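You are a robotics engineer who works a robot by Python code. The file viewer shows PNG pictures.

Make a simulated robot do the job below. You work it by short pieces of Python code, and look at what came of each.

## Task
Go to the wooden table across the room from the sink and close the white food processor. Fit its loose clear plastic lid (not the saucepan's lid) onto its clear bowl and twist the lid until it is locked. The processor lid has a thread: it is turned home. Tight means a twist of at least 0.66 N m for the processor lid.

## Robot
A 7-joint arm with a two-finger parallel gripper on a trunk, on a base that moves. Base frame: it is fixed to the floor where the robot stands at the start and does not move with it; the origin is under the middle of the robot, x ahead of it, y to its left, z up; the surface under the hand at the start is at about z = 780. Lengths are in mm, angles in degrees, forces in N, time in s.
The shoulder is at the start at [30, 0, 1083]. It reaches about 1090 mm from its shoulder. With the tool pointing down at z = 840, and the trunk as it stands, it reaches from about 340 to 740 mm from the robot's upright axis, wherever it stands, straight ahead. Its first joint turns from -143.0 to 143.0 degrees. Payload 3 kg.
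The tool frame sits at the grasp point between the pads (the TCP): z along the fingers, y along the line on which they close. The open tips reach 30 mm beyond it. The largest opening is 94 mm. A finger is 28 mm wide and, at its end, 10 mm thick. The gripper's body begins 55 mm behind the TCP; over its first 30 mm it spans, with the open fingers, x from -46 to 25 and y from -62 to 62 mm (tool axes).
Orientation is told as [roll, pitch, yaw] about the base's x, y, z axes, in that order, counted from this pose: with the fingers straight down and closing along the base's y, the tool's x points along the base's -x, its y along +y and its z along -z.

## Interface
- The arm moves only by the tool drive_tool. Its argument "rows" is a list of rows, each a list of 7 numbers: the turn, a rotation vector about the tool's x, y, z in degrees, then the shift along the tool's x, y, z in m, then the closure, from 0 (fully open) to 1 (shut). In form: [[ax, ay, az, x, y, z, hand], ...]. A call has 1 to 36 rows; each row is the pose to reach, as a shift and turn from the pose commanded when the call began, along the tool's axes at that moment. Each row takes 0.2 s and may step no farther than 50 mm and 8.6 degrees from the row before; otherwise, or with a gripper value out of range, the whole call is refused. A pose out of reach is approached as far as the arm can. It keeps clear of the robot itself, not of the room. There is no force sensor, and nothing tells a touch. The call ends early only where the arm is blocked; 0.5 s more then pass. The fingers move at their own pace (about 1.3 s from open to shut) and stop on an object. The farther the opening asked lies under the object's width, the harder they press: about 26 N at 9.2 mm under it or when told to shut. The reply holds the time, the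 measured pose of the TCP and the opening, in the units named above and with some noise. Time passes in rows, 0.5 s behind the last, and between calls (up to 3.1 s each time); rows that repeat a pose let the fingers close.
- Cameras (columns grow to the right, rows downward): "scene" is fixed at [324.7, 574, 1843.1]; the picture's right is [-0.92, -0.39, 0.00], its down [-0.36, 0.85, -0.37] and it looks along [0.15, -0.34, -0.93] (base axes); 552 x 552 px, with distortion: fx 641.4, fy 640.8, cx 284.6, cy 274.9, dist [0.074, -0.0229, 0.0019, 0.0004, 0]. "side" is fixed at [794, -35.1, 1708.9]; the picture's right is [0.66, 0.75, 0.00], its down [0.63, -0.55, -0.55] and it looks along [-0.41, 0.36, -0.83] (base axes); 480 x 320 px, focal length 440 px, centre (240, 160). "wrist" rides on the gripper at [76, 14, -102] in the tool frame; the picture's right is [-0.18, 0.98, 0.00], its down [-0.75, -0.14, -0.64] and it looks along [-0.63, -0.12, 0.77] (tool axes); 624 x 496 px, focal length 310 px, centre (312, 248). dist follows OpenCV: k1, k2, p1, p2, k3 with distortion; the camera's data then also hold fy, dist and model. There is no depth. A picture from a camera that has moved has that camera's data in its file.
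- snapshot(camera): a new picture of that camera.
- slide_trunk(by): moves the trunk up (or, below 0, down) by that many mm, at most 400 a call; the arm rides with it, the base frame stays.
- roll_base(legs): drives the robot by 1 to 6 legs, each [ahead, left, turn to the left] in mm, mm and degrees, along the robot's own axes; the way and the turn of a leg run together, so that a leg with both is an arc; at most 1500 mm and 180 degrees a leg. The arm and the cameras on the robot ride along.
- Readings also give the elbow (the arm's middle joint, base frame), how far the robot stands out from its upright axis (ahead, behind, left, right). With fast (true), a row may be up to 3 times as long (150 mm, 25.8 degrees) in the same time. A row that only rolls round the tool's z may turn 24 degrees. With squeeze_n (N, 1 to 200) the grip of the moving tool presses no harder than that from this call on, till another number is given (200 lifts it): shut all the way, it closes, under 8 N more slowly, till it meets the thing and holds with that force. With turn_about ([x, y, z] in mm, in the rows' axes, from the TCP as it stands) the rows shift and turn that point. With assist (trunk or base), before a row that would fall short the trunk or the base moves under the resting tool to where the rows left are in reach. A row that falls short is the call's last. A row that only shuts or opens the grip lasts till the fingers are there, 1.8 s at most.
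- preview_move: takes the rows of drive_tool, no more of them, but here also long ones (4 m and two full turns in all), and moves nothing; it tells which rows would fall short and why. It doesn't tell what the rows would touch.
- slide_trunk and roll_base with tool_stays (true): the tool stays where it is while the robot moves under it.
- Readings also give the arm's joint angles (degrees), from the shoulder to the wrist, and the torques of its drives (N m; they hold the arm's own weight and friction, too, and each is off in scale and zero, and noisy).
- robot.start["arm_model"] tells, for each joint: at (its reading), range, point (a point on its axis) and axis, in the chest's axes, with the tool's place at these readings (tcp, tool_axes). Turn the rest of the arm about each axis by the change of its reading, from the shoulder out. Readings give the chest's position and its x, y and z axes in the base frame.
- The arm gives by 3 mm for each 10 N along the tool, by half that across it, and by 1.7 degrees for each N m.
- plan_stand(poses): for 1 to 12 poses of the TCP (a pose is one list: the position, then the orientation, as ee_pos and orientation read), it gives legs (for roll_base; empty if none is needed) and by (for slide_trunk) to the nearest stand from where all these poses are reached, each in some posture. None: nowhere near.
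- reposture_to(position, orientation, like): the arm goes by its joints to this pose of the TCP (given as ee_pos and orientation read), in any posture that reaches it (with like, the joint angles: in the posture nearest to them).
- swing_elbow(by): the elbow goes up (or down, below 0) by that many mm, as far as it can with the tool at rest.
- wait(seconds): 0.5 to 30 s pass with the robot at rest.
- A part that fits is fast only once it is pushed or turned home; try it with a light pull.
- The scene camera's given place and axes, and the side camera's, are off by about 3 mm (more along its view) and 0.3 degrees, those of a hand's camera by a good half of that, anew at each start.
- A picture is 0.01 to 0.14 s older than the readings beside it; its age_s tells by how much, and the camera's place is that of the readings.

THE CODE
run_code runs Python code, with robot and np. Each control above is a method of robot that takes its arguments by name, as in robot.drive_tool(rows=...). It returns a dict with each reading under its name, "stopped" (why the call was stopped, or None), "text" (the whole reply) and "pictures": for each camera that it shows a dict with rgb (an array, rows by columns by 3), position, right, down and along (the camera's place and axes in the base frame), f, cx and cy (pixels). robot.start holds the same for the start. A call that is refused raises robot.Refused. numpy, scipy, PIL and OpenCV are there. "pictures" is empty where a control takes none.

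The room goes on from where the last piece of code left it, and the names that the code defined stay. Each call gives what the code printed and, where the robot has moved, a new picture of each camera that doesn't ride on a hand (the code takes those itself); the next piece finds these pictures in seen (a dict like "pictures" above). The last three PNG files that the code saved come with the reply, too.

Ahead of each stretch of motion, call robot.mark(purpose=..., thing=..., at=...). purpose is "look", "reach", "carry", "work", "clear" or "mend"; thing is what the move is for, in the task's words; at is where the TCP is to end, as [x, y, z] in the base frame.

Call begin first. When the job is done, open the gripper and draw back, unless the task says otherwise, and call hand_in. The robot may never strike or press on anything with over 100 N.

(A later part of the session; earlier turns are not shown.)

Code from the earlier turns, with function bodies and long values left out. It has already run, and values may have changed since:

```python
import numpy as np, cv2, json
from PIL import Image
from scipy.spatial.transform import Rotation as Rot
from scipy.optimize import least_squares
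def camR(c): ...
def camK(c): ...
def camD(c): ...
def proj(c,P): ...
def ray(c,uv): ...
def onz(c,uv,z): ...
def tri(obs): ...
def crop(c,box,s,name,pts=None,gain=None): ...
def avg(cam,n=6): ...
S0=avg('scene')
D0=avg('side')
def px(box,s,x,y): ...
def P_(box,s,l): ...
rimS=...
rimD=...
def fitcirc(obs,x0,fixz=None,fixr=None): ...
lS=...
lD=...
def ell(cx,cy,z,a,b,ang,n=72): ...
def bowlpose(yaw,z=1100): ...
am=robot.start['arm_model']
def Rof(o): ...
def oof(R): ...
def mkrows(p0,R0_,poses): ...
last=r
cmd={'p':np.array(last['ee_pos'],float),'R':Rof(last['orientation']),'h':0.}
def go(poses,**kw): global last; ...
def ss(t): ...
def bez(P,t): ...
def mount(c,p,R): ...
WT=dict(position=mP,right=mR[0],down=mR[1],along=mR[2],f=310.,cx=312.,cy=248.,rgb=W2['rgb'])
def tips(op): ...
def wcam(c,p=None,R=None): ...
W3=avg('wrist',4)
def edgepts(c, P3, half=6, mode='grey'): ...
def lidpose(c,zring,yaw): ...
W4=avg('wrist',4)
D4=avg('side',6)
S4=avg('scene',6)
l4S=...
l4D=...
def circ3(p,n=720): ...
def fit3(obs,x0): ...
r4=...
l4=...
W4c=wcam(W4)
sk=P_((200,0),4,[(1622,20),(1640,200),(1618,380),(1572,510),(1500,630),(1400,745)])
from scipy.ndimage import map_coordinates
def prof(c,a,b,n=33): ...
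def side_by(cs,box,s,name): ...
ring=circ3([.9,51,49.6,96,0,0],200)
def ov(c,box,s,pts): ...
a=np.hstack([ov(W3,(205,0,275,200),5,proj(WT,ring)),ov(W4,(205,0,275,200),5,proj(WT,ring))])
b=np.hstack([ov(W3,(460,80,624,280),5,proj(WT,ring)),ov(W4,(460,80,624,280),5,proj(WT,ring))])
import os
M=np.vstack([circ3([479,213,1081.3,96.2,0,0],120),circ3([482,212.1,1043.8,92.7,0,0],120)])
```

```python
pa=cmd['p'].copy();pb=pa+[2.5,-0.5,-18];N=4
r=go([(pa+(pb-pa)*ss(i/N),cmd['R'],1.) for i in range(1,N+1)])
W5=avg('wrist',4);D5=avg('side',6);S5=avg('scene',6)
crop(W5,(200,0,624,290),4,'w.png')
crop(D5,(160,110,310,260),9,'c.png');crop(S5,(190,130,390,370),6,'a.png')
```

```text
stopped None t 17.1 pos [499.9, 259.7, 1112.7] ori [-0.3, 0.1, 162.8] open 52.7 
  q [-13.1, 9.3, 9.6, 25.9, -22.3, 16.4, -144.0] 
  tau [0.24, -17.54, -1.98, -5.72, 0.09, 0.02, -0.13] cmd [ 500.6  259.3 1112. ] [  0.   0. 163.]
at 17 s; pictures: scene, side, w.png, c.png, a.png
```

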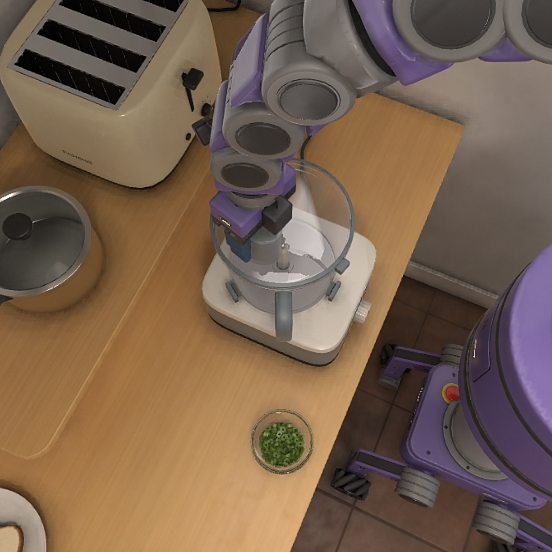

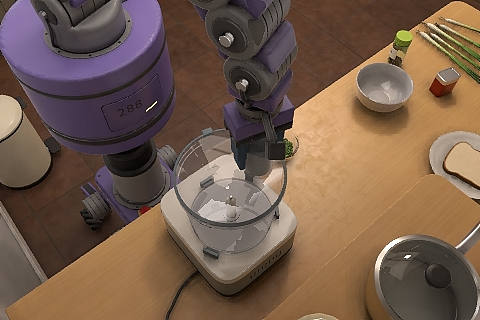

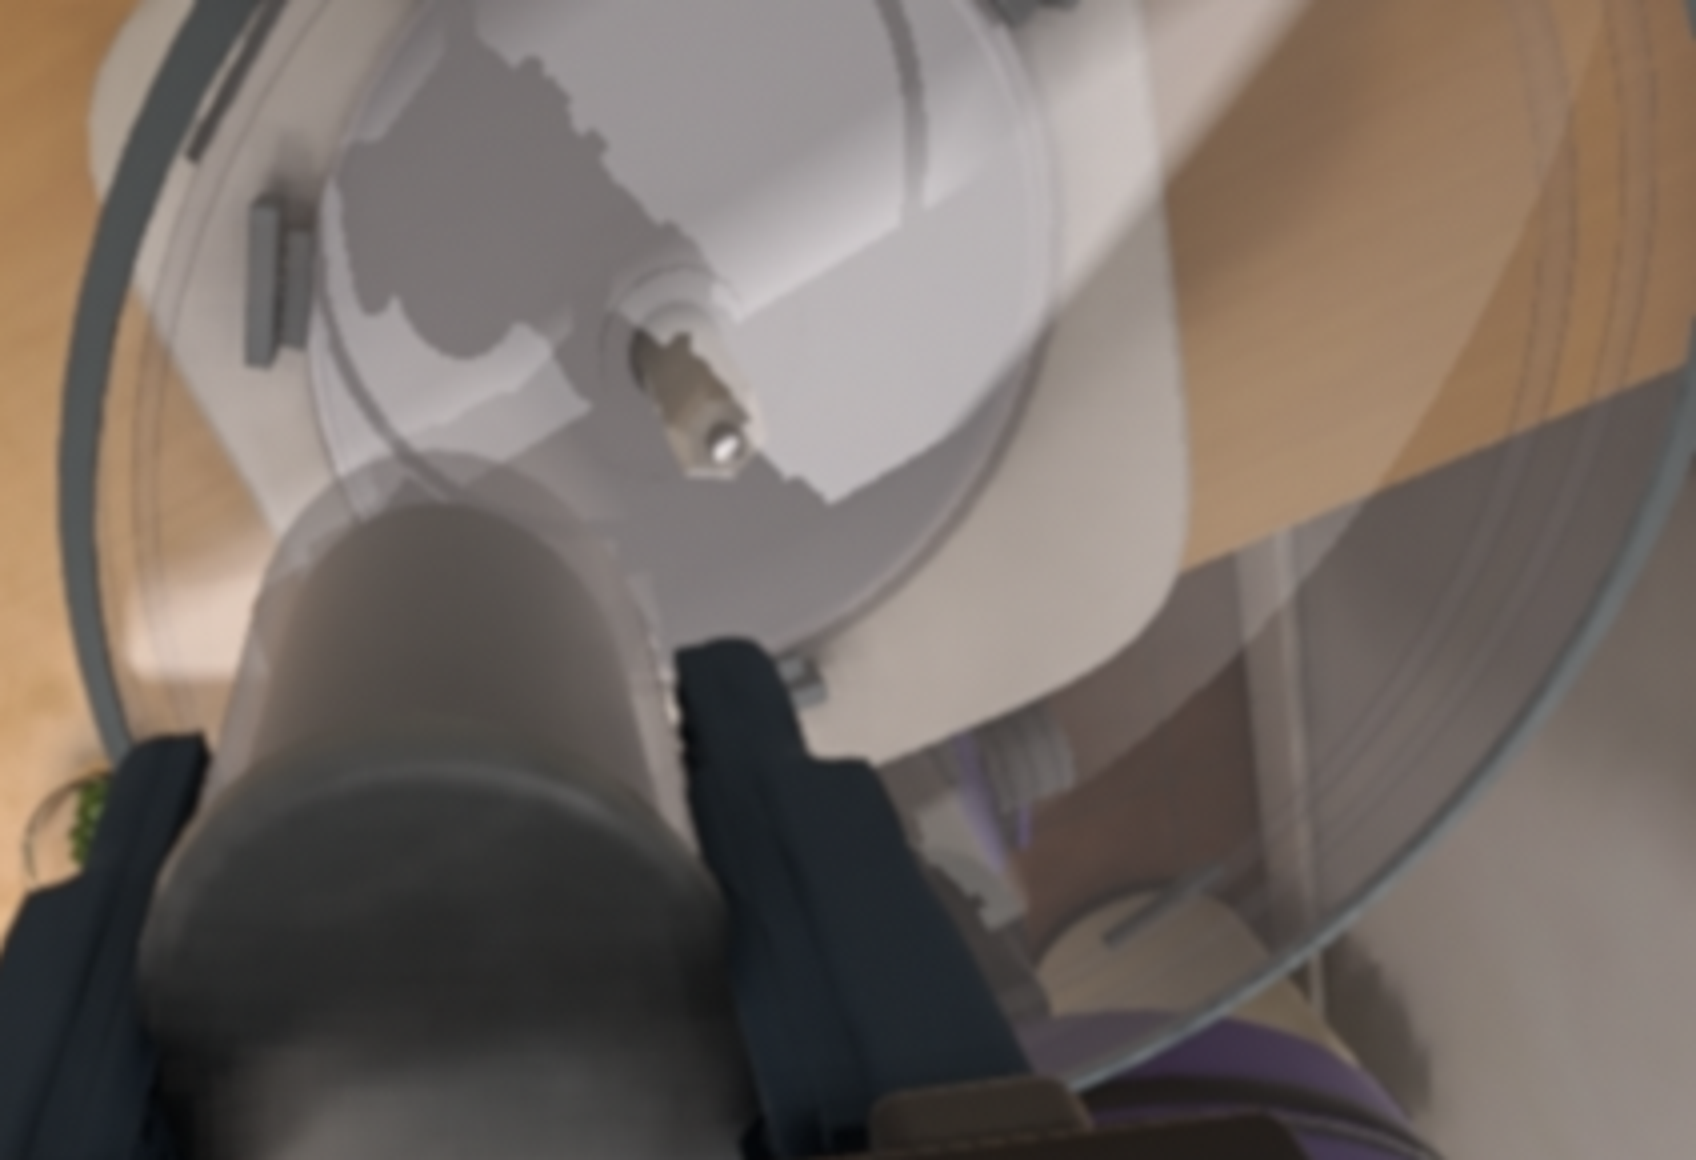

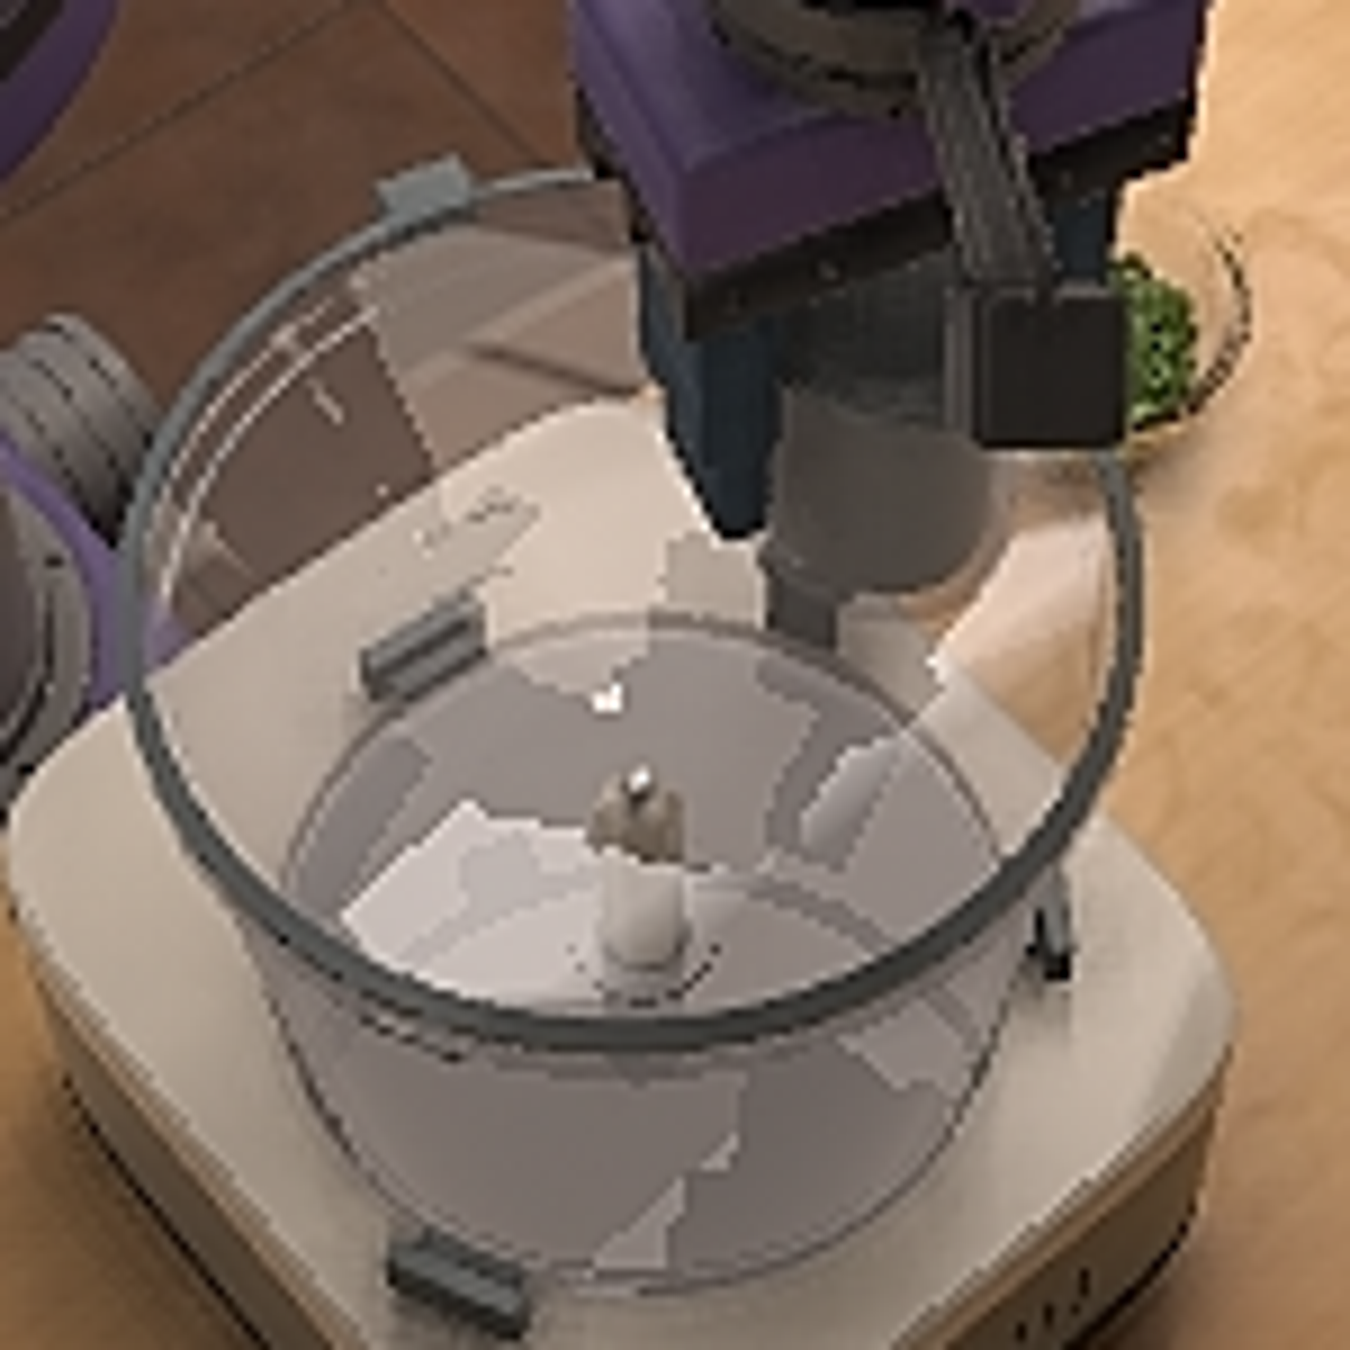

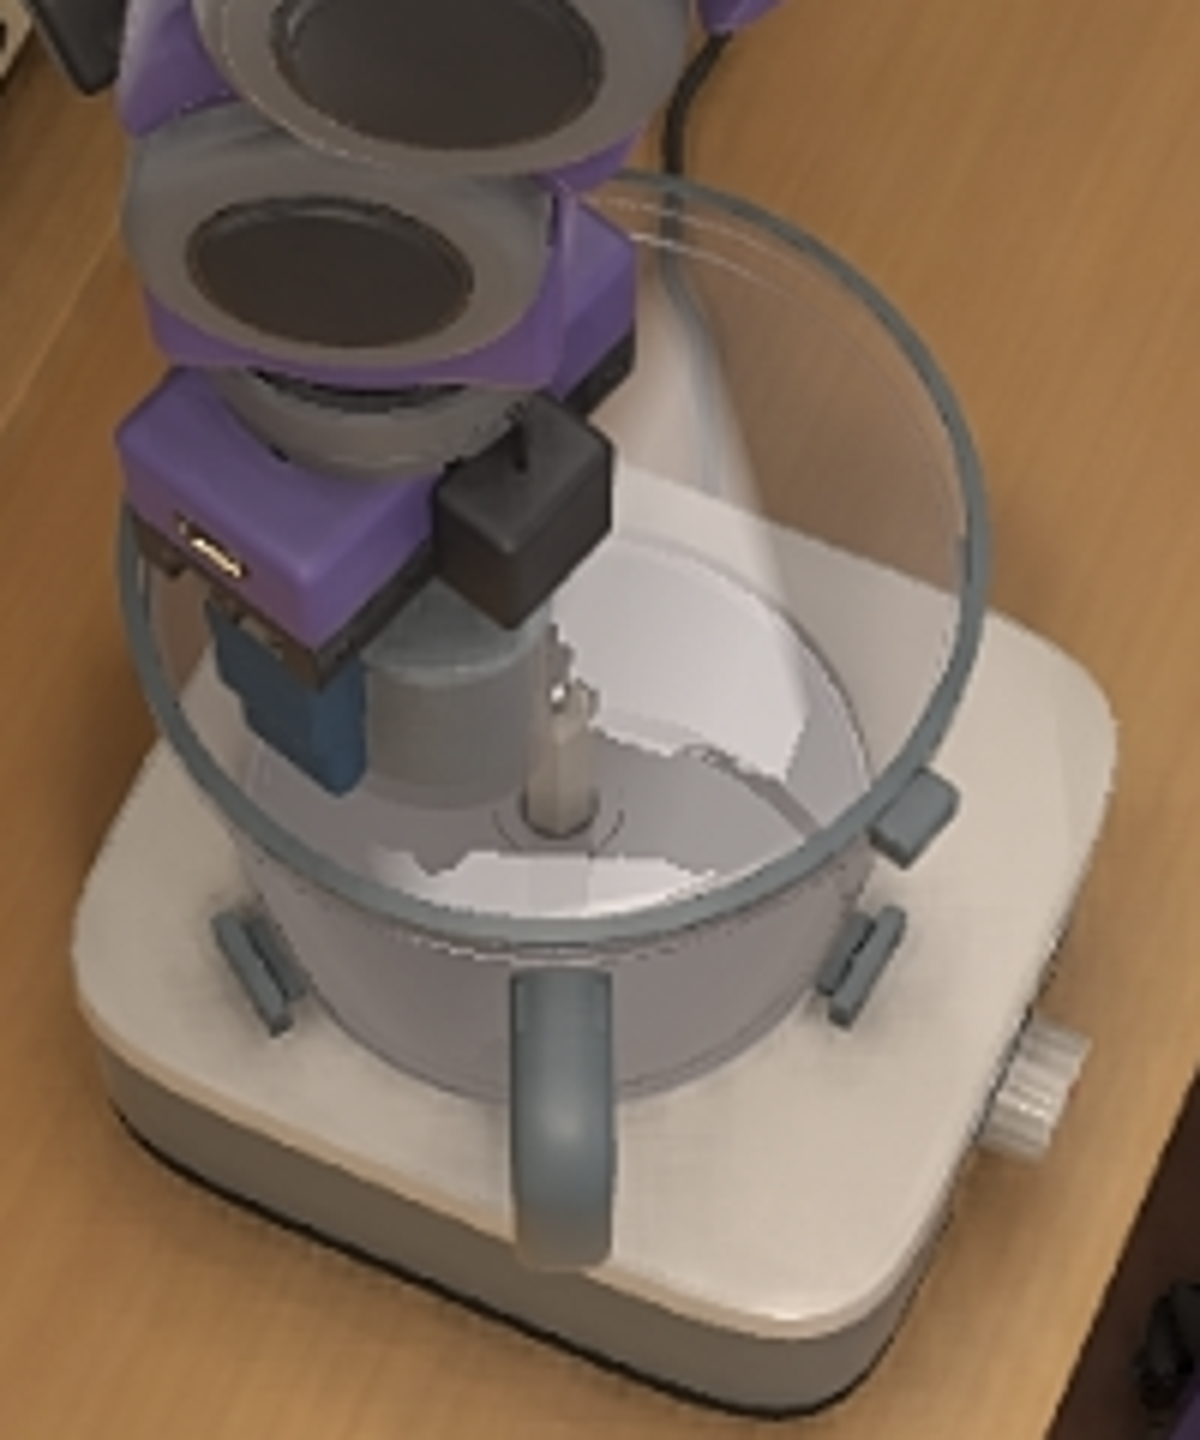

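```python
r5=P_((200,0),4,[(250,50),(195,160),(160,290),(145,400),(143,480),(150,580),(185,730),(1528,20),(1555,150),(1560,260),(1545,380),(1505,510),(1450,620),(1380,725),(1310,800),(1230,865),(1110,938)])
print('rim in tool',fitcirc([(WT,r5)],[0,50,70,92.7],fixr=92.7), 'before',fitcirc([(WT,r4)],[0,50,70,92.7],fixr=92.7))
print('spindle in tool',onz(WT,px((200,0),4,726,446),131),onz(WT,px((200,0),4,706,401),149))
l5S=P_((190,130),6,[(620,177),(700,193),(800,243),(890,325),(950,430),(977,540),(970,630),(930,740),(850,828),(760,890),(660,924),(550,934),(440,918),(330,875),(235,802),(168,710),(135,620),(128,540)])
l5D=P_((160,110),9,[(570,179),(490,192),(350,250),(250,335),(175,440),(132,550),(128,630),(145,740),(205,850),(300,940),(420,1000),(540,1030),(640,1036),(770,1018),(900,966),(1010,885),(1090,780),(1128,660),(1125,550),(1108,470)])
print('lid SD',fitcirc([(S5,l5S),(D5,l5D)],[483,212,1062,96]),fit3([(S5,l5S),(D5,l5D)],[483,212,1062,96,0,0]))
print('lid S',fitcirc([(S5,l5S)],[483,212,1062,96],fixr=96),'lid D',fitcirc([(D5,l5D)],[483,212,1062,96],fixr=96))
# skirt bottom edge
skS=P_((190,130),6,[(600,198),(660,205),(720,222),(790,258),(420,944),(500,960),(560,963),(640,955)])
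skD=P_((160,110),9,[(340,285),(270,345),(205,425),(165,500),(520,1066),(640,1080),(720,1072)])
print('skirt',fitcirc([(S5,skS),(D5,skD)],[482,212,1050,96]))
```

```text
rim in tool (array([-0.6, 50.4, 68.5, 92.7]), 1.71) before (array([ 1.7, 50.6, 88.3, 92.7]), 0.62)
spindle in tool [[  0.52073493  50.26257834 131.        ]] [[  3.54230062  49.70356302 149.        ]]
lid SD (array([ 482.4,  212.6, 1063.1,   96. ]), 0.4) (array([ 4.82370e+02,  2.12540e+02,  1.06346e+03,  9.61800e+01,
        6.70000e-01, -7.20000e-01]), 0.36)
lid S (array([ 482.3,  212.1, 1062.2,   96. ]), 0.42) lid D (array([ 483.3,  212.4, 1064.6,   96. ]), 0.3)
skirt (array([ 484.1,  213.4, 1051.8,   98.1]), 0.35)
at 17 s; pictures: none, as the robot has not moved
```

```python
pa=cmd['p'].copy();pb=pa+[-0.3,-0.3,-14];N=6
r=go([(pa+(pb-pa)*ss(i/N),cmd['R'],1.) for i in range(1,N+1)])
W6=avg('wrist',4);D6=avg('side',6);S6=avg('scene',6)
crop(W6,(200,0,624,290),4,'w.png')
crop(D6,(160,110,310,260),9,'c.png');crop(S6,(190,130,390,370),6,'a.png')
```

```text
stopped None t 18.5 pos [500.3, 259.1, 1099.0] ori [-0.2, 0.0, 162.7] open 52.8 
  q [-12.8, 9.8, 9.5, 26.1, -22.5, 15.6, -143.6] 
  tau [-0.15, -20.39, -3.88, -9.32, 0.51, -1.61, 0.14] cmd [ 500.3  259.  1098. ] [  0.   0. 163.]
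at 19 s; pictures: scene, side, w.png, c.png, a.png
```

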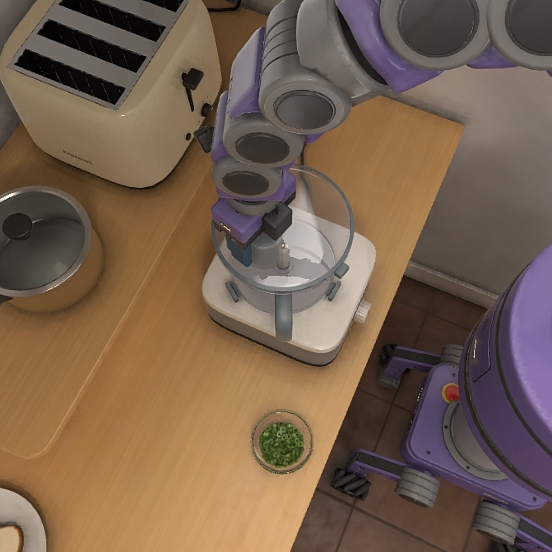

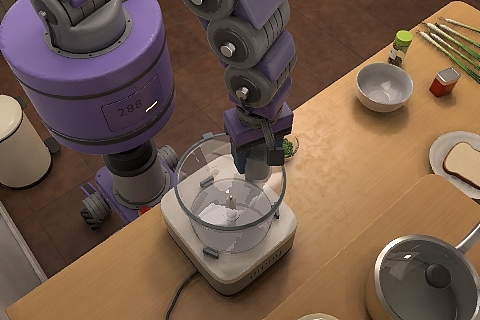

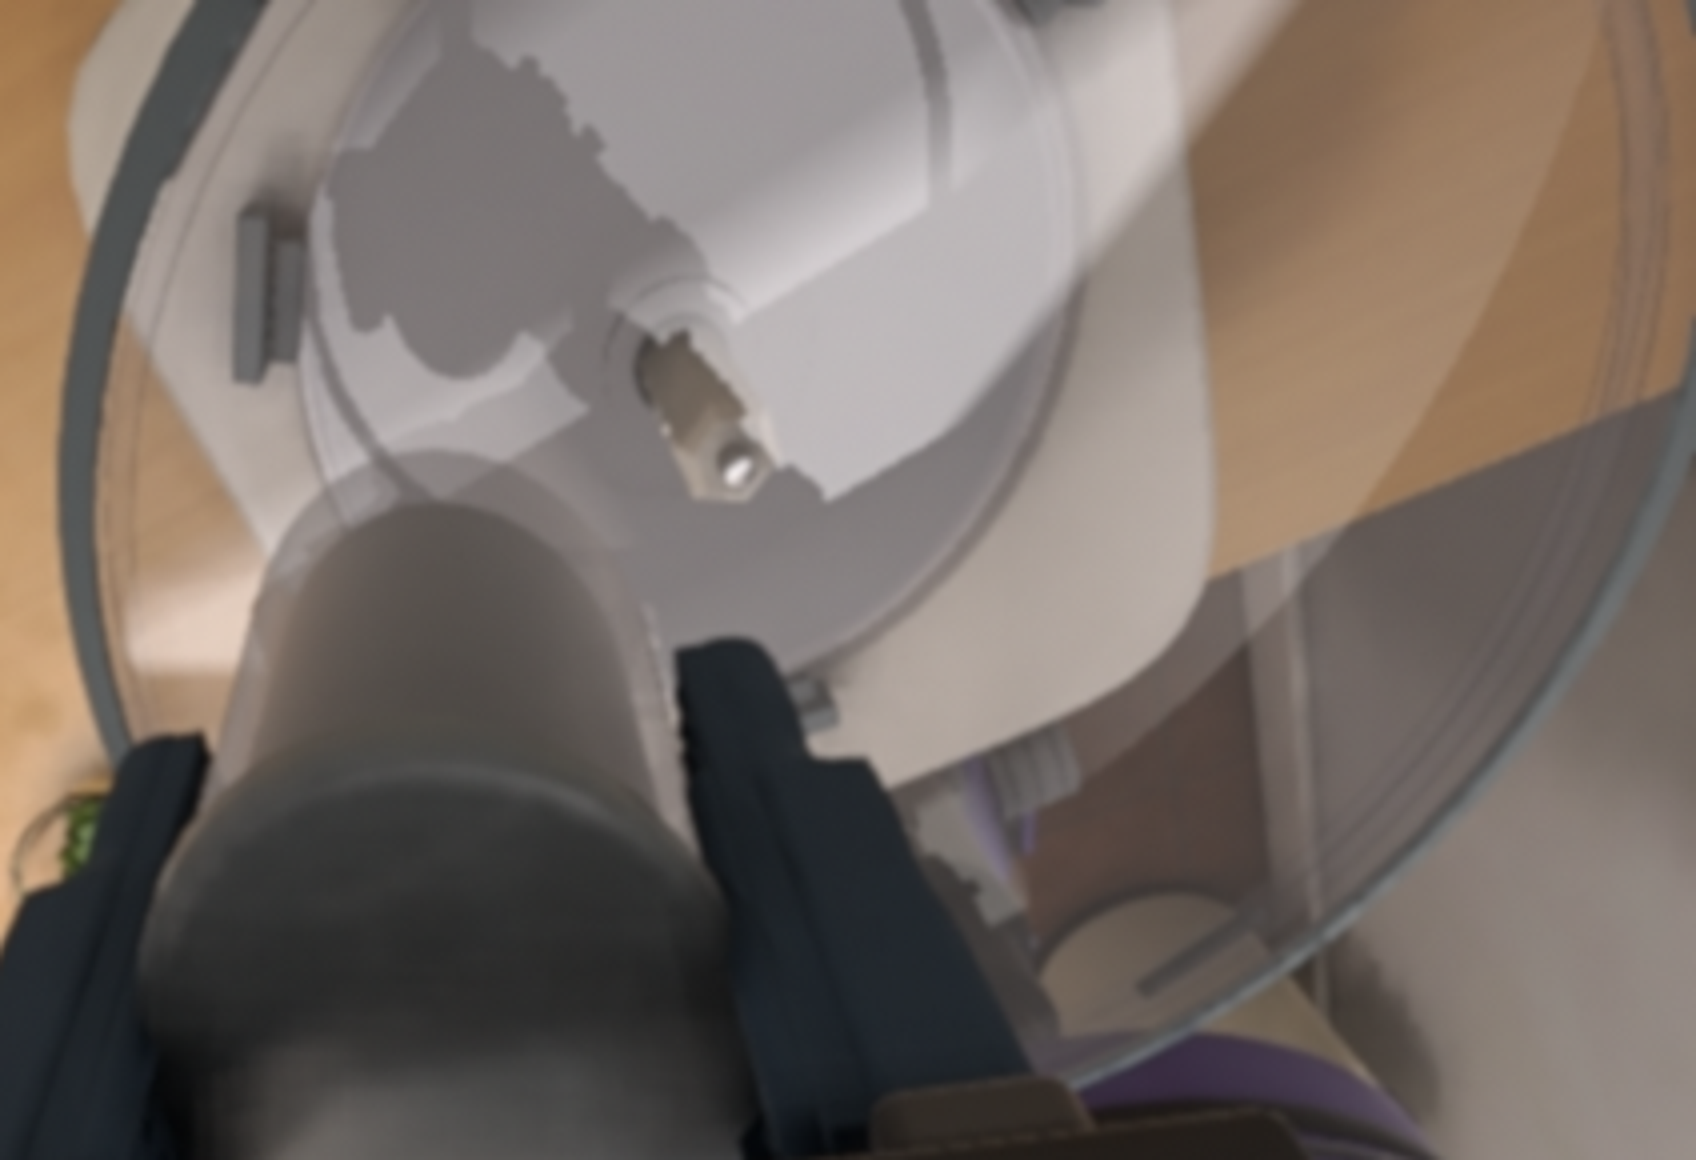

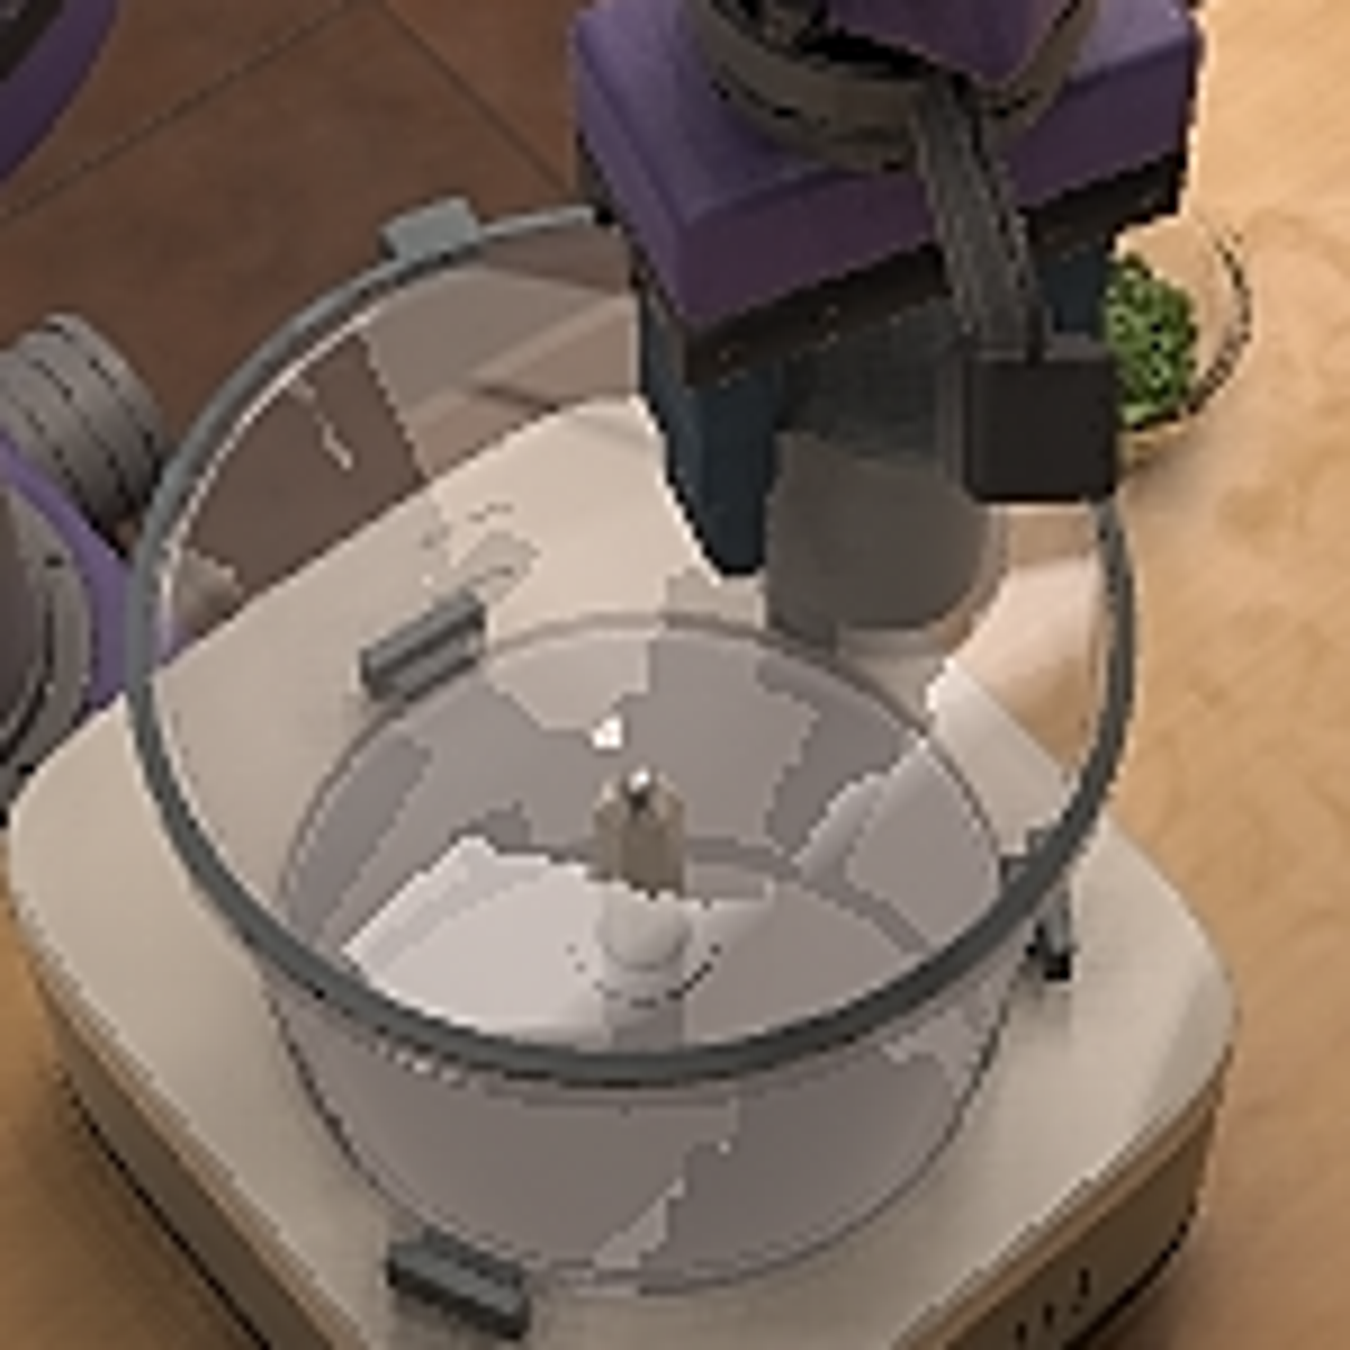

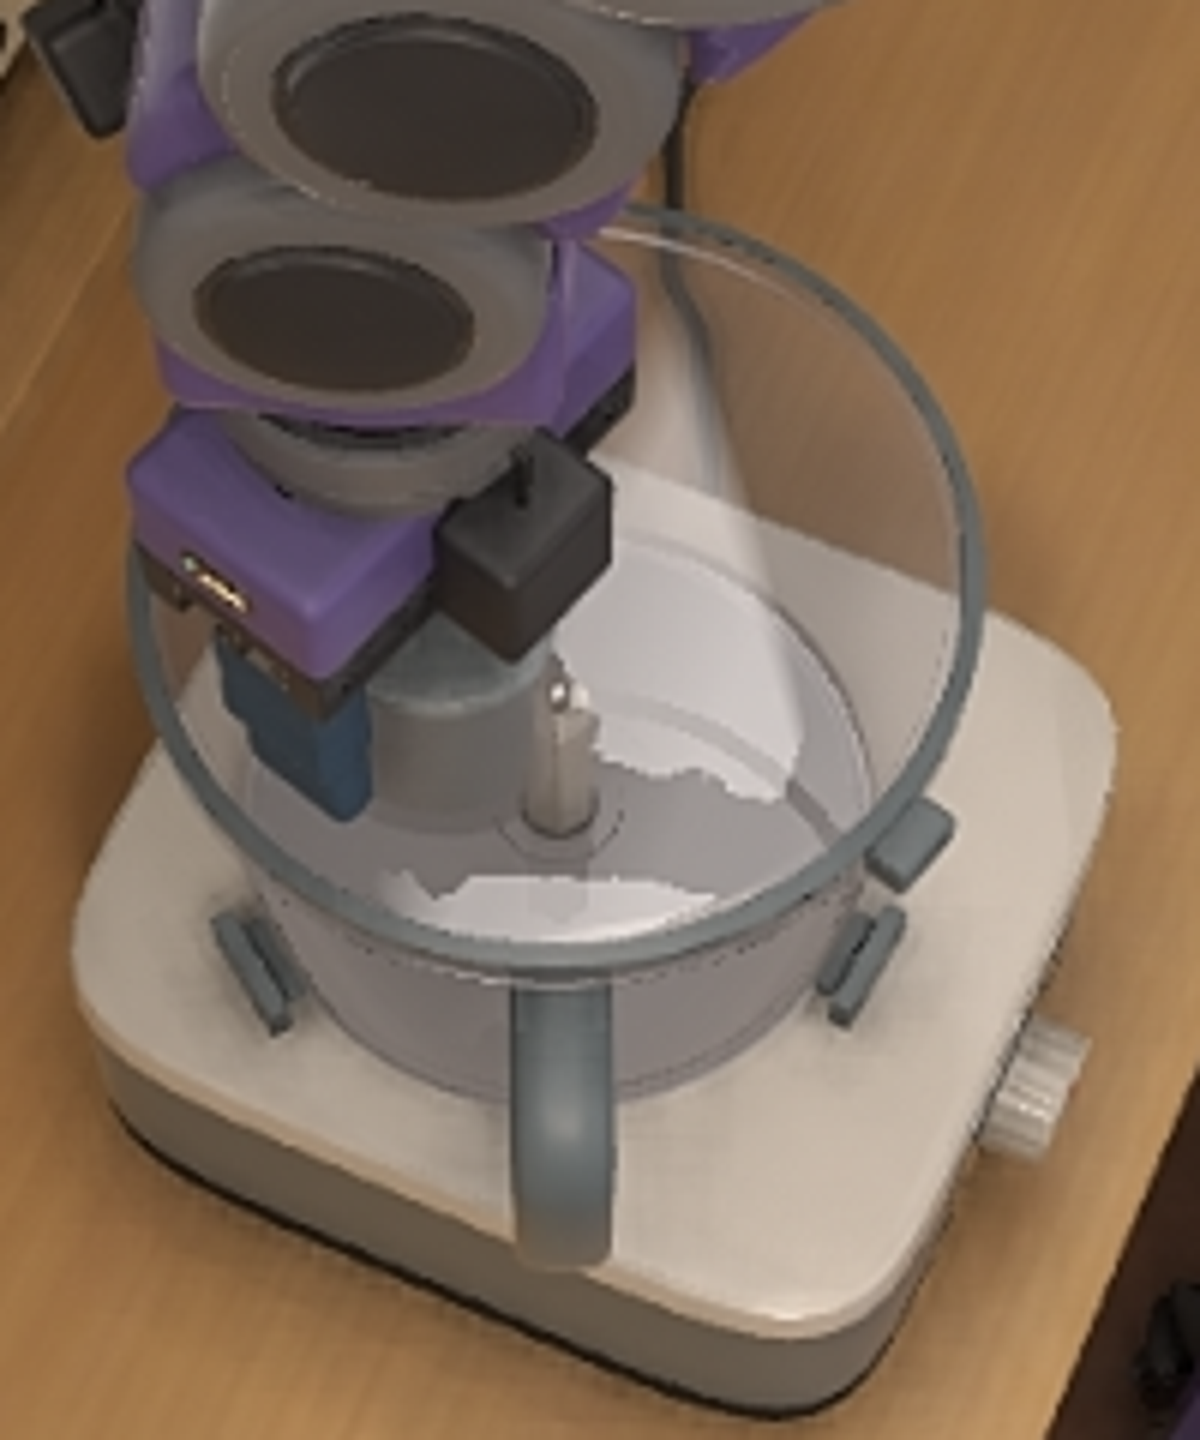

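```python
def fk(q,r):
    Cx=np.array(r['chest axes']).T;cp=np.array(r['chest position'])
    R=np.eye(3);t=np.zeros(3);ax=[];pt=[];sc=[]
    for i in range(7):
        a=np.array(am['axis'][i]);p=np.array(am['point'][i]);n=np.linalg.norm(a)
        ax.append(Cx@R@a/n);pt.append(cp+Cx@(R@p+t));sc.append(n)
        Ri=Rot.from_rotvec(a*(q[i]-am['at'][i]),degrees=True).as_matrix()
        t=R@(p-Ri@p)+t;R=R@Ri
    tcp=cp+Cx@(R@np.array(am['tcp'])+t)
    J=np.array([np.r_[np.cross(a,tcp-p),a*1000]/1000 for a,p in zip(ax,pt)])
    return tcp,J,np.array(sc)
tcp,J,sc=fk(last['joint angles'],last);print(np.round(tcp,1),np.round(sc,2));print(np.round(J,3))
tau0=np.array([0.24,-17.54,-1.98,-5.72,0.09,0.02,-0.13])
dt=np.array(last['joint torques'])-tau0
for nm,Js in (('plain',J),('scaled',J*sc[:,None])):
    F,res,_,_=np.linalg.lstsq(Js[:,:3],-dt,rcond=None);print(nm,'F',np.round(F,1),np.round(Js[:,:3]@F+dt,2))
    F,res,_,_=np.linalg.lstsq(Js,-dt,rcond=None);print(nm,'W',np.round(F,2),np.round(Js@F+dt,2))
print('spindle in tool',onz(WT,px((200,0),4,738,468),118))
l6S=P_((190,130),6,[(640,210),(700,222),(800,270),(880,340),(945,450),(973,560),(967,650),(928,755),(850,845),(760,912),(660,948),(550,958),(440,941),(335,898),(240,825),(175,735),(143,640),(137,570)])
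l6D=P_((160,110),9,[(570,217),(500,230),(350,290),(255,372),(180,480),(142,590),(138,670),(155,780),(215,885),(305,970),(420,1033),(540,1063),(640,1069),(770,1051),(900,997),(1005,917),(1083,815),(1120,690),(1118,590),(1103,515)])
print('lid SD',fitcirc([(S6,l6S),(D6,l6D)],[483,212,1062,96]),fit3([(S6,l6S),(D6,l6D)],[483,212,1050,96,0,0]))
```

```text
[ 458.1  240.4 1136.7] [1. 3. 2. 4. 1. 3. 1.]
[[ 0.034 -0.428 -0.    -0.     0.001 -1.   ]
 [-0.17  -0.038 -0.394 -0.222  0.975  0.001]
 [-0.049  0.086 -0.05   0.849  0.193 -0.491]
 [-0.408  0.009 -0.108 -0.053  0.957  0.285]
 [-0.073  0.211  0.001  0.692  0.241 -0.681]
 [-0.184 -0.063 -0.001 -0.325  0.946  0.004]
 [ 0.    -0.     0.     0.004  0.006 -1.   ]]
plain F [-7.8 -1.6 -4.2] [ 0.02  0.18 -1.45  0.02  0.65 -0.08  0.27]
plain W [-6.   -3.77 -3.7   1.55  0.68  0.75] [ 0.26  0.09 -0.67 -0.01  0.78 -0.14 -0.47]
scaled F [-1.9 -0.5 -1.6] [-0.23  0.07 -1.64  0.21  0.45 -0.46  0.27]
scaled W [ 0.35 -2.78 -0.82  1.38  0.91  0.62] [ 0.19  0.02 -0.24 -0.    0.56 -0.03 -0.34]
spindle in tool [[  0.74196821  50.10064446 118.        ]]
lid SD (array([ 482.1,  212.3, 1049.7,   96.1]), 0.39) (array([ 4.82150e+02,  2.12330e+02,  1.04971e+03,  9.61200e+01,
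       -1.00000e-02, -1.00000e-02]), 0.39)
at 19 s; pictures: none, as the robot has not moved
```

```python
pa=cmd['p'].copy();pb=pa+[-0.4,0,-2.5];N=2
r=go([(pa+(pb-pa)*i/N,cmd['R'],1.) for i in range(1,N+1)])
W7=avg('wrist',4);D7=avg('side',6);S7=avg('scene',6)
crop(W7,(200,0,624,290),4,'w.png')
def shift(a,b,box):
    f=lambda c:cv2.cvtColor(c['rgb'],cv2.COLOR_RGB2GRAY).astype(np.float32)[box[1]:box[3],box[0]:box[2]]
    w=np.eye(2,3,dtype=np.float32)
    cc,w=cv2.findTransformECC(f(a),f(b),w,cv2.MOTION_TRANSLATION,(3,200,1e-6),None,1);return np.round(w[:,2],2),round(cc,3)
print('tab S',shift(S6,S7,(332,260,352,280)),'tab D',shift(D6,D7,(199,128,217,142)),'spindle W',shift(W6,W7,(372,105,398,130)))
print('px per mm down',proj(S0,[[380,240,1049]])-proj(S0,[[380,240,1050]]),proj(D0,[[380,240,1049]])-proj(D0,[[380,240,1050]]),proj(WT,[[.7,50,117]])-proj(WT,[[.7,50,118]]))
```

```text
stopped None t 19.1 pos [500.0, 259.2, 1098.9] ori [-0.2, 0.0, 162.9] open 52.7 
  q [-12.9, 9.8, 9.5, 26.1, -22.6, 15.6, -143.9] 
  tau [1.85, -8.67, -1.93, 1.36, -0.48, 1.33, -0.25] cmd [ 499.9  259.  1095.5] [  0.   0. 163.]
tab S (array([ 0.13, -0.06], dtype=float32), 0.981) tab D (array([-0.29,  0.1 ], dtype=float32), 0.95) spindle W (array([-0.05,  0.02], dtype=float32), 0.997)
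px per mm down [[-0.06434202  0.2858755 ]] [[0.03546276 0.32077351]] [[0.26145596 0.46708459]]
at 19 s; pictures: scene, side, w.png
```

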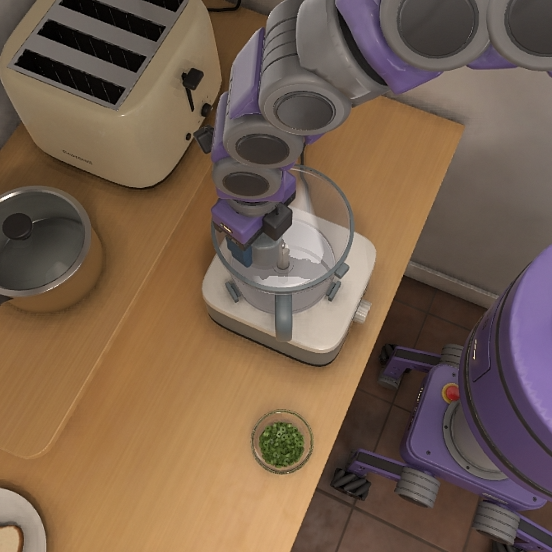

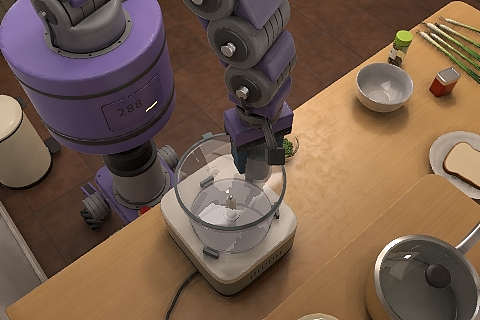

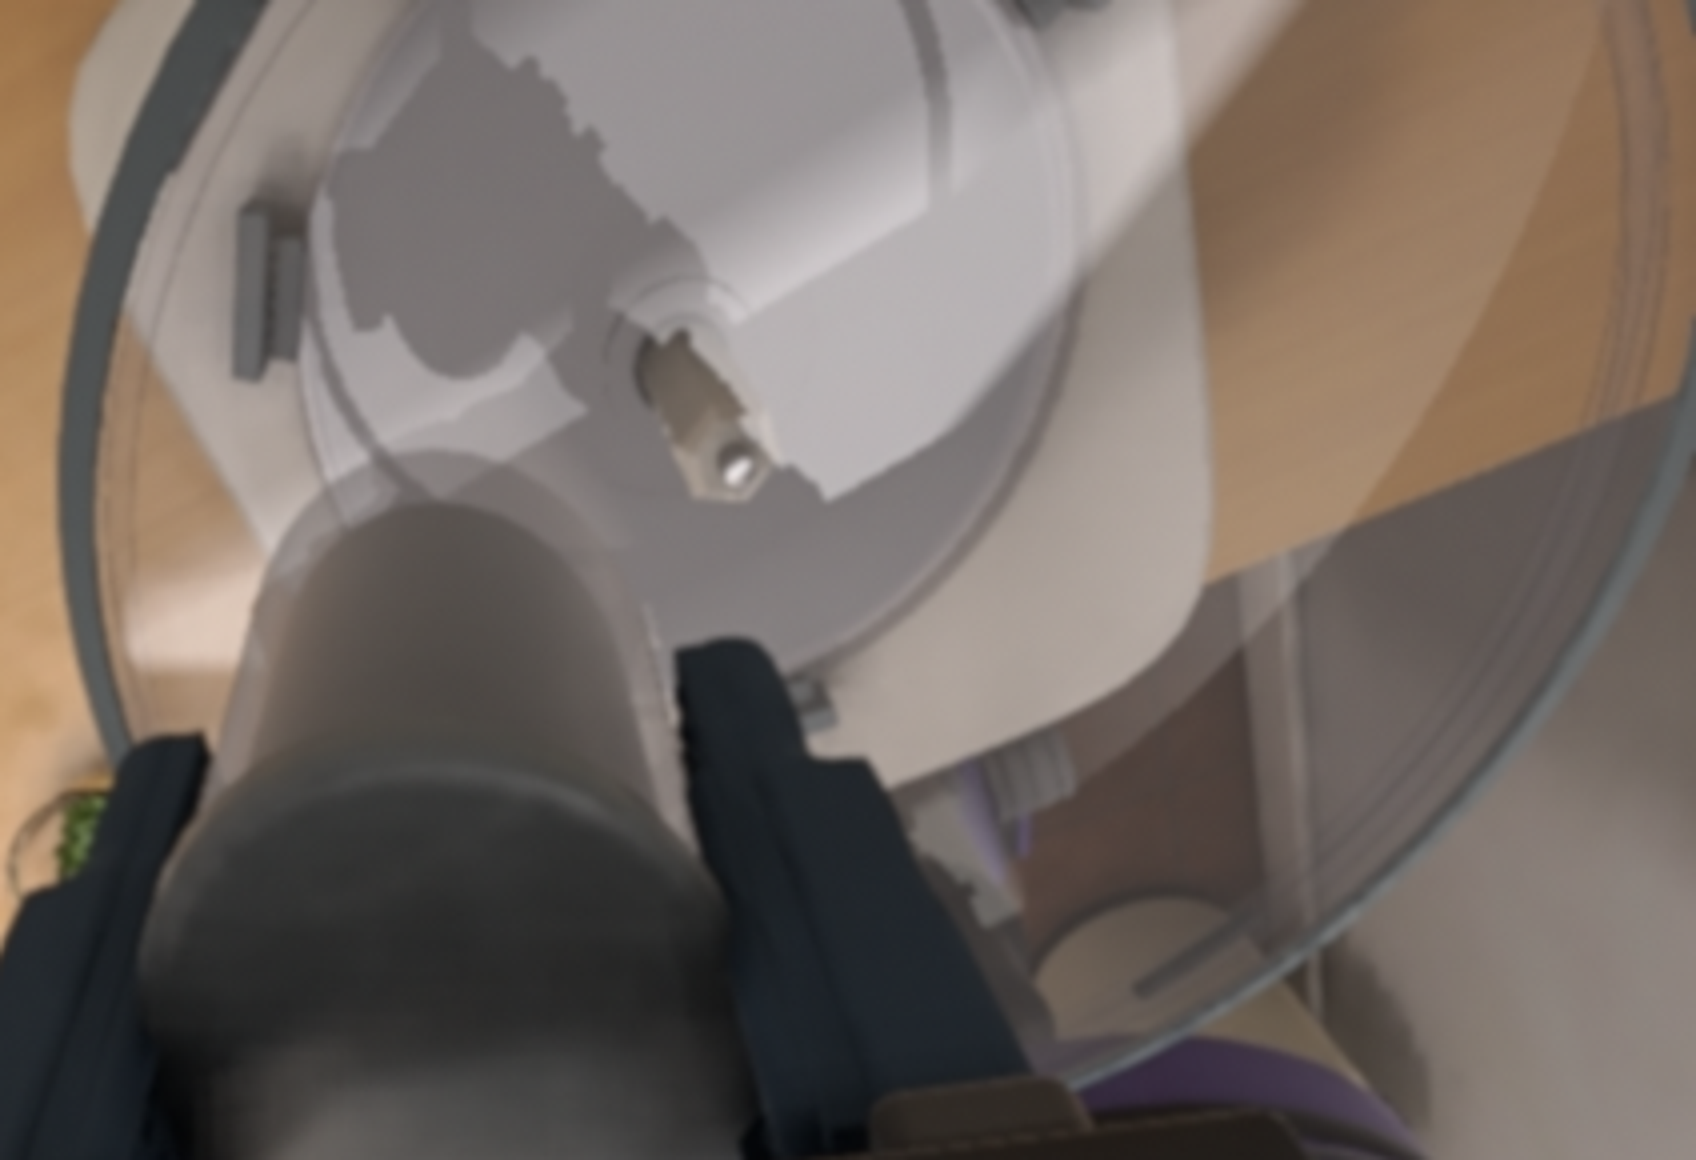

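```python
print(last['text'])
for q,p in (([-33.7,25.3,2.0,10.4,-1.1,20.6,-88.6],[604.2,553.4,925.4]),([-35.6,29.3,3.3,8.3,-0.3,19.5,-88.8],[608.3,553,847.2]),([-13.5,8.6,9.7,25.6,-21.9,17.4,-144.2],[496.8,258.1,1131.1]),([-30.1,8.8,2.8,19.5,-5.1,25.3,28.9],[485.3,438.1,1231.8])):
    print(np.round(fk(q,last)[0]-p,1))
```

```text
t: 19.1
ee_pos: [500.0, 259.2, 1098.9]
orientation: [-0.2, 0.0, 162.9]
opening: 52.7
joint angles: [-12.9, 9.8, 9.5, 26.1, -22.6, 15.6, -143.9]
joint torques: [1.85, -8.67, -1.93, 1.36, -0.48, 1.33, -0.25]
elbow: [355.2, 209.2, 1505.9]
joints allow a turn about the tool's z of: [360.0, -40.0]
trunk travel left (down, up): [-185.0, 205.0]
robot x, y, heading: [-1.5, 204.6, -0.2]
stands out: [596.0, 271.0, 259.0, 258.0]
chest position: [2.4, 208.2, 1178.0]
chest axes: [[1.0, -0.0001, -0.0021], [0.0001, 1.0, -0.001], [0.0021, 0.001, 1.0]]
[-76.4 -50.  -22.9]
[-104.2  -64.8  -32.5]
[-34.1 -13.4  34.4]
[-3.5 -3.8 11.1]
at 19 s; pictures: none, as the robot has not moved
```

```python
Lc=np.array([0.7,50.5,50.]);CC=(cmd['p']+cmd['R']@Lc)[:2];print(CC)
yaw=163.;zc=cmd['p'][2];log=[]
def tpose(y,z):
    R=Rof([0,0,y]);p=np.r_[CC,0]-R@Lc;p[2]=z;return (p,R,1.)
def twist(d,dz=0,n=None,pics=True):
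    global yaw,zc,Wn,Sn,Dn
    n=n or max(1,int(np.ceil(d/4)))
    poses=[tpose(yaw-d*i/n,zc+dz*i/n) for i in range(1,n+1)]
    yaw-=d;zc+=dz
    r=go(poses)
    lag=(r['orientation'][2]-yaw+180)%360-180
    e=cmd['R'].T@(np.array(r['ee_pos'])-cmd['p'])
    Wn=avg('wrist',2);Sn=avg('scene',3);Dn=avg('side',3)
    print('  yaw',yaw,'lag',round(lag,2),'err tool',np.round(e,1),'body S',shift(S7,Sn,(300,335,345,368)),shift(S7,Sn,(200,285,235,330)),'handle',shift(S7,Sn,(270,305,298,342)))
    log.append(dict(yaw=yaw,r=r,W=Wn,S=Sn,D=Dn,lag=lag,e=e))
    return r,lag,e
robot.mark(purpose='work',thing='twist the processor lid until it is locked',at=[float(round(v)) for v in tpose(113,1097)[0]])
r,lag,e=twist(8,dz=0.5)
crop(Wn,(200,0,624,290),4,'w.png');crop(Sn,(190,130,390,370),6,'a.png')
```

```text
[485.82322748 210.51718743]
stopped None t 19.8 pos [507.1, 255.9, 1097.8] ori [-0.2, 0.0, 155.3] open 52.7 
  q [-12.1, 10.1, 8.8, 25.7, -20.4, 15.8, -138.2] 
  tau [1.77, -15.27, -2.05, -7.12, -0.56, -0.78, -0.07] cmd [ 506.5  256.6 1096. ] [  0.   0. 155.]
  yaw 155.0 lag 0.3 err tool [ 0.8  0.4 -1.8] body S (array([ 0., -0.], dtype=float32), 1.0) (array([-0.02, -0.01], dtype=float32), 1.0) handle (array([-0.  ,  0.01], dtype=float32), 0.999)
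at 20 s; pictures: scene, side, w.png, a.png
```

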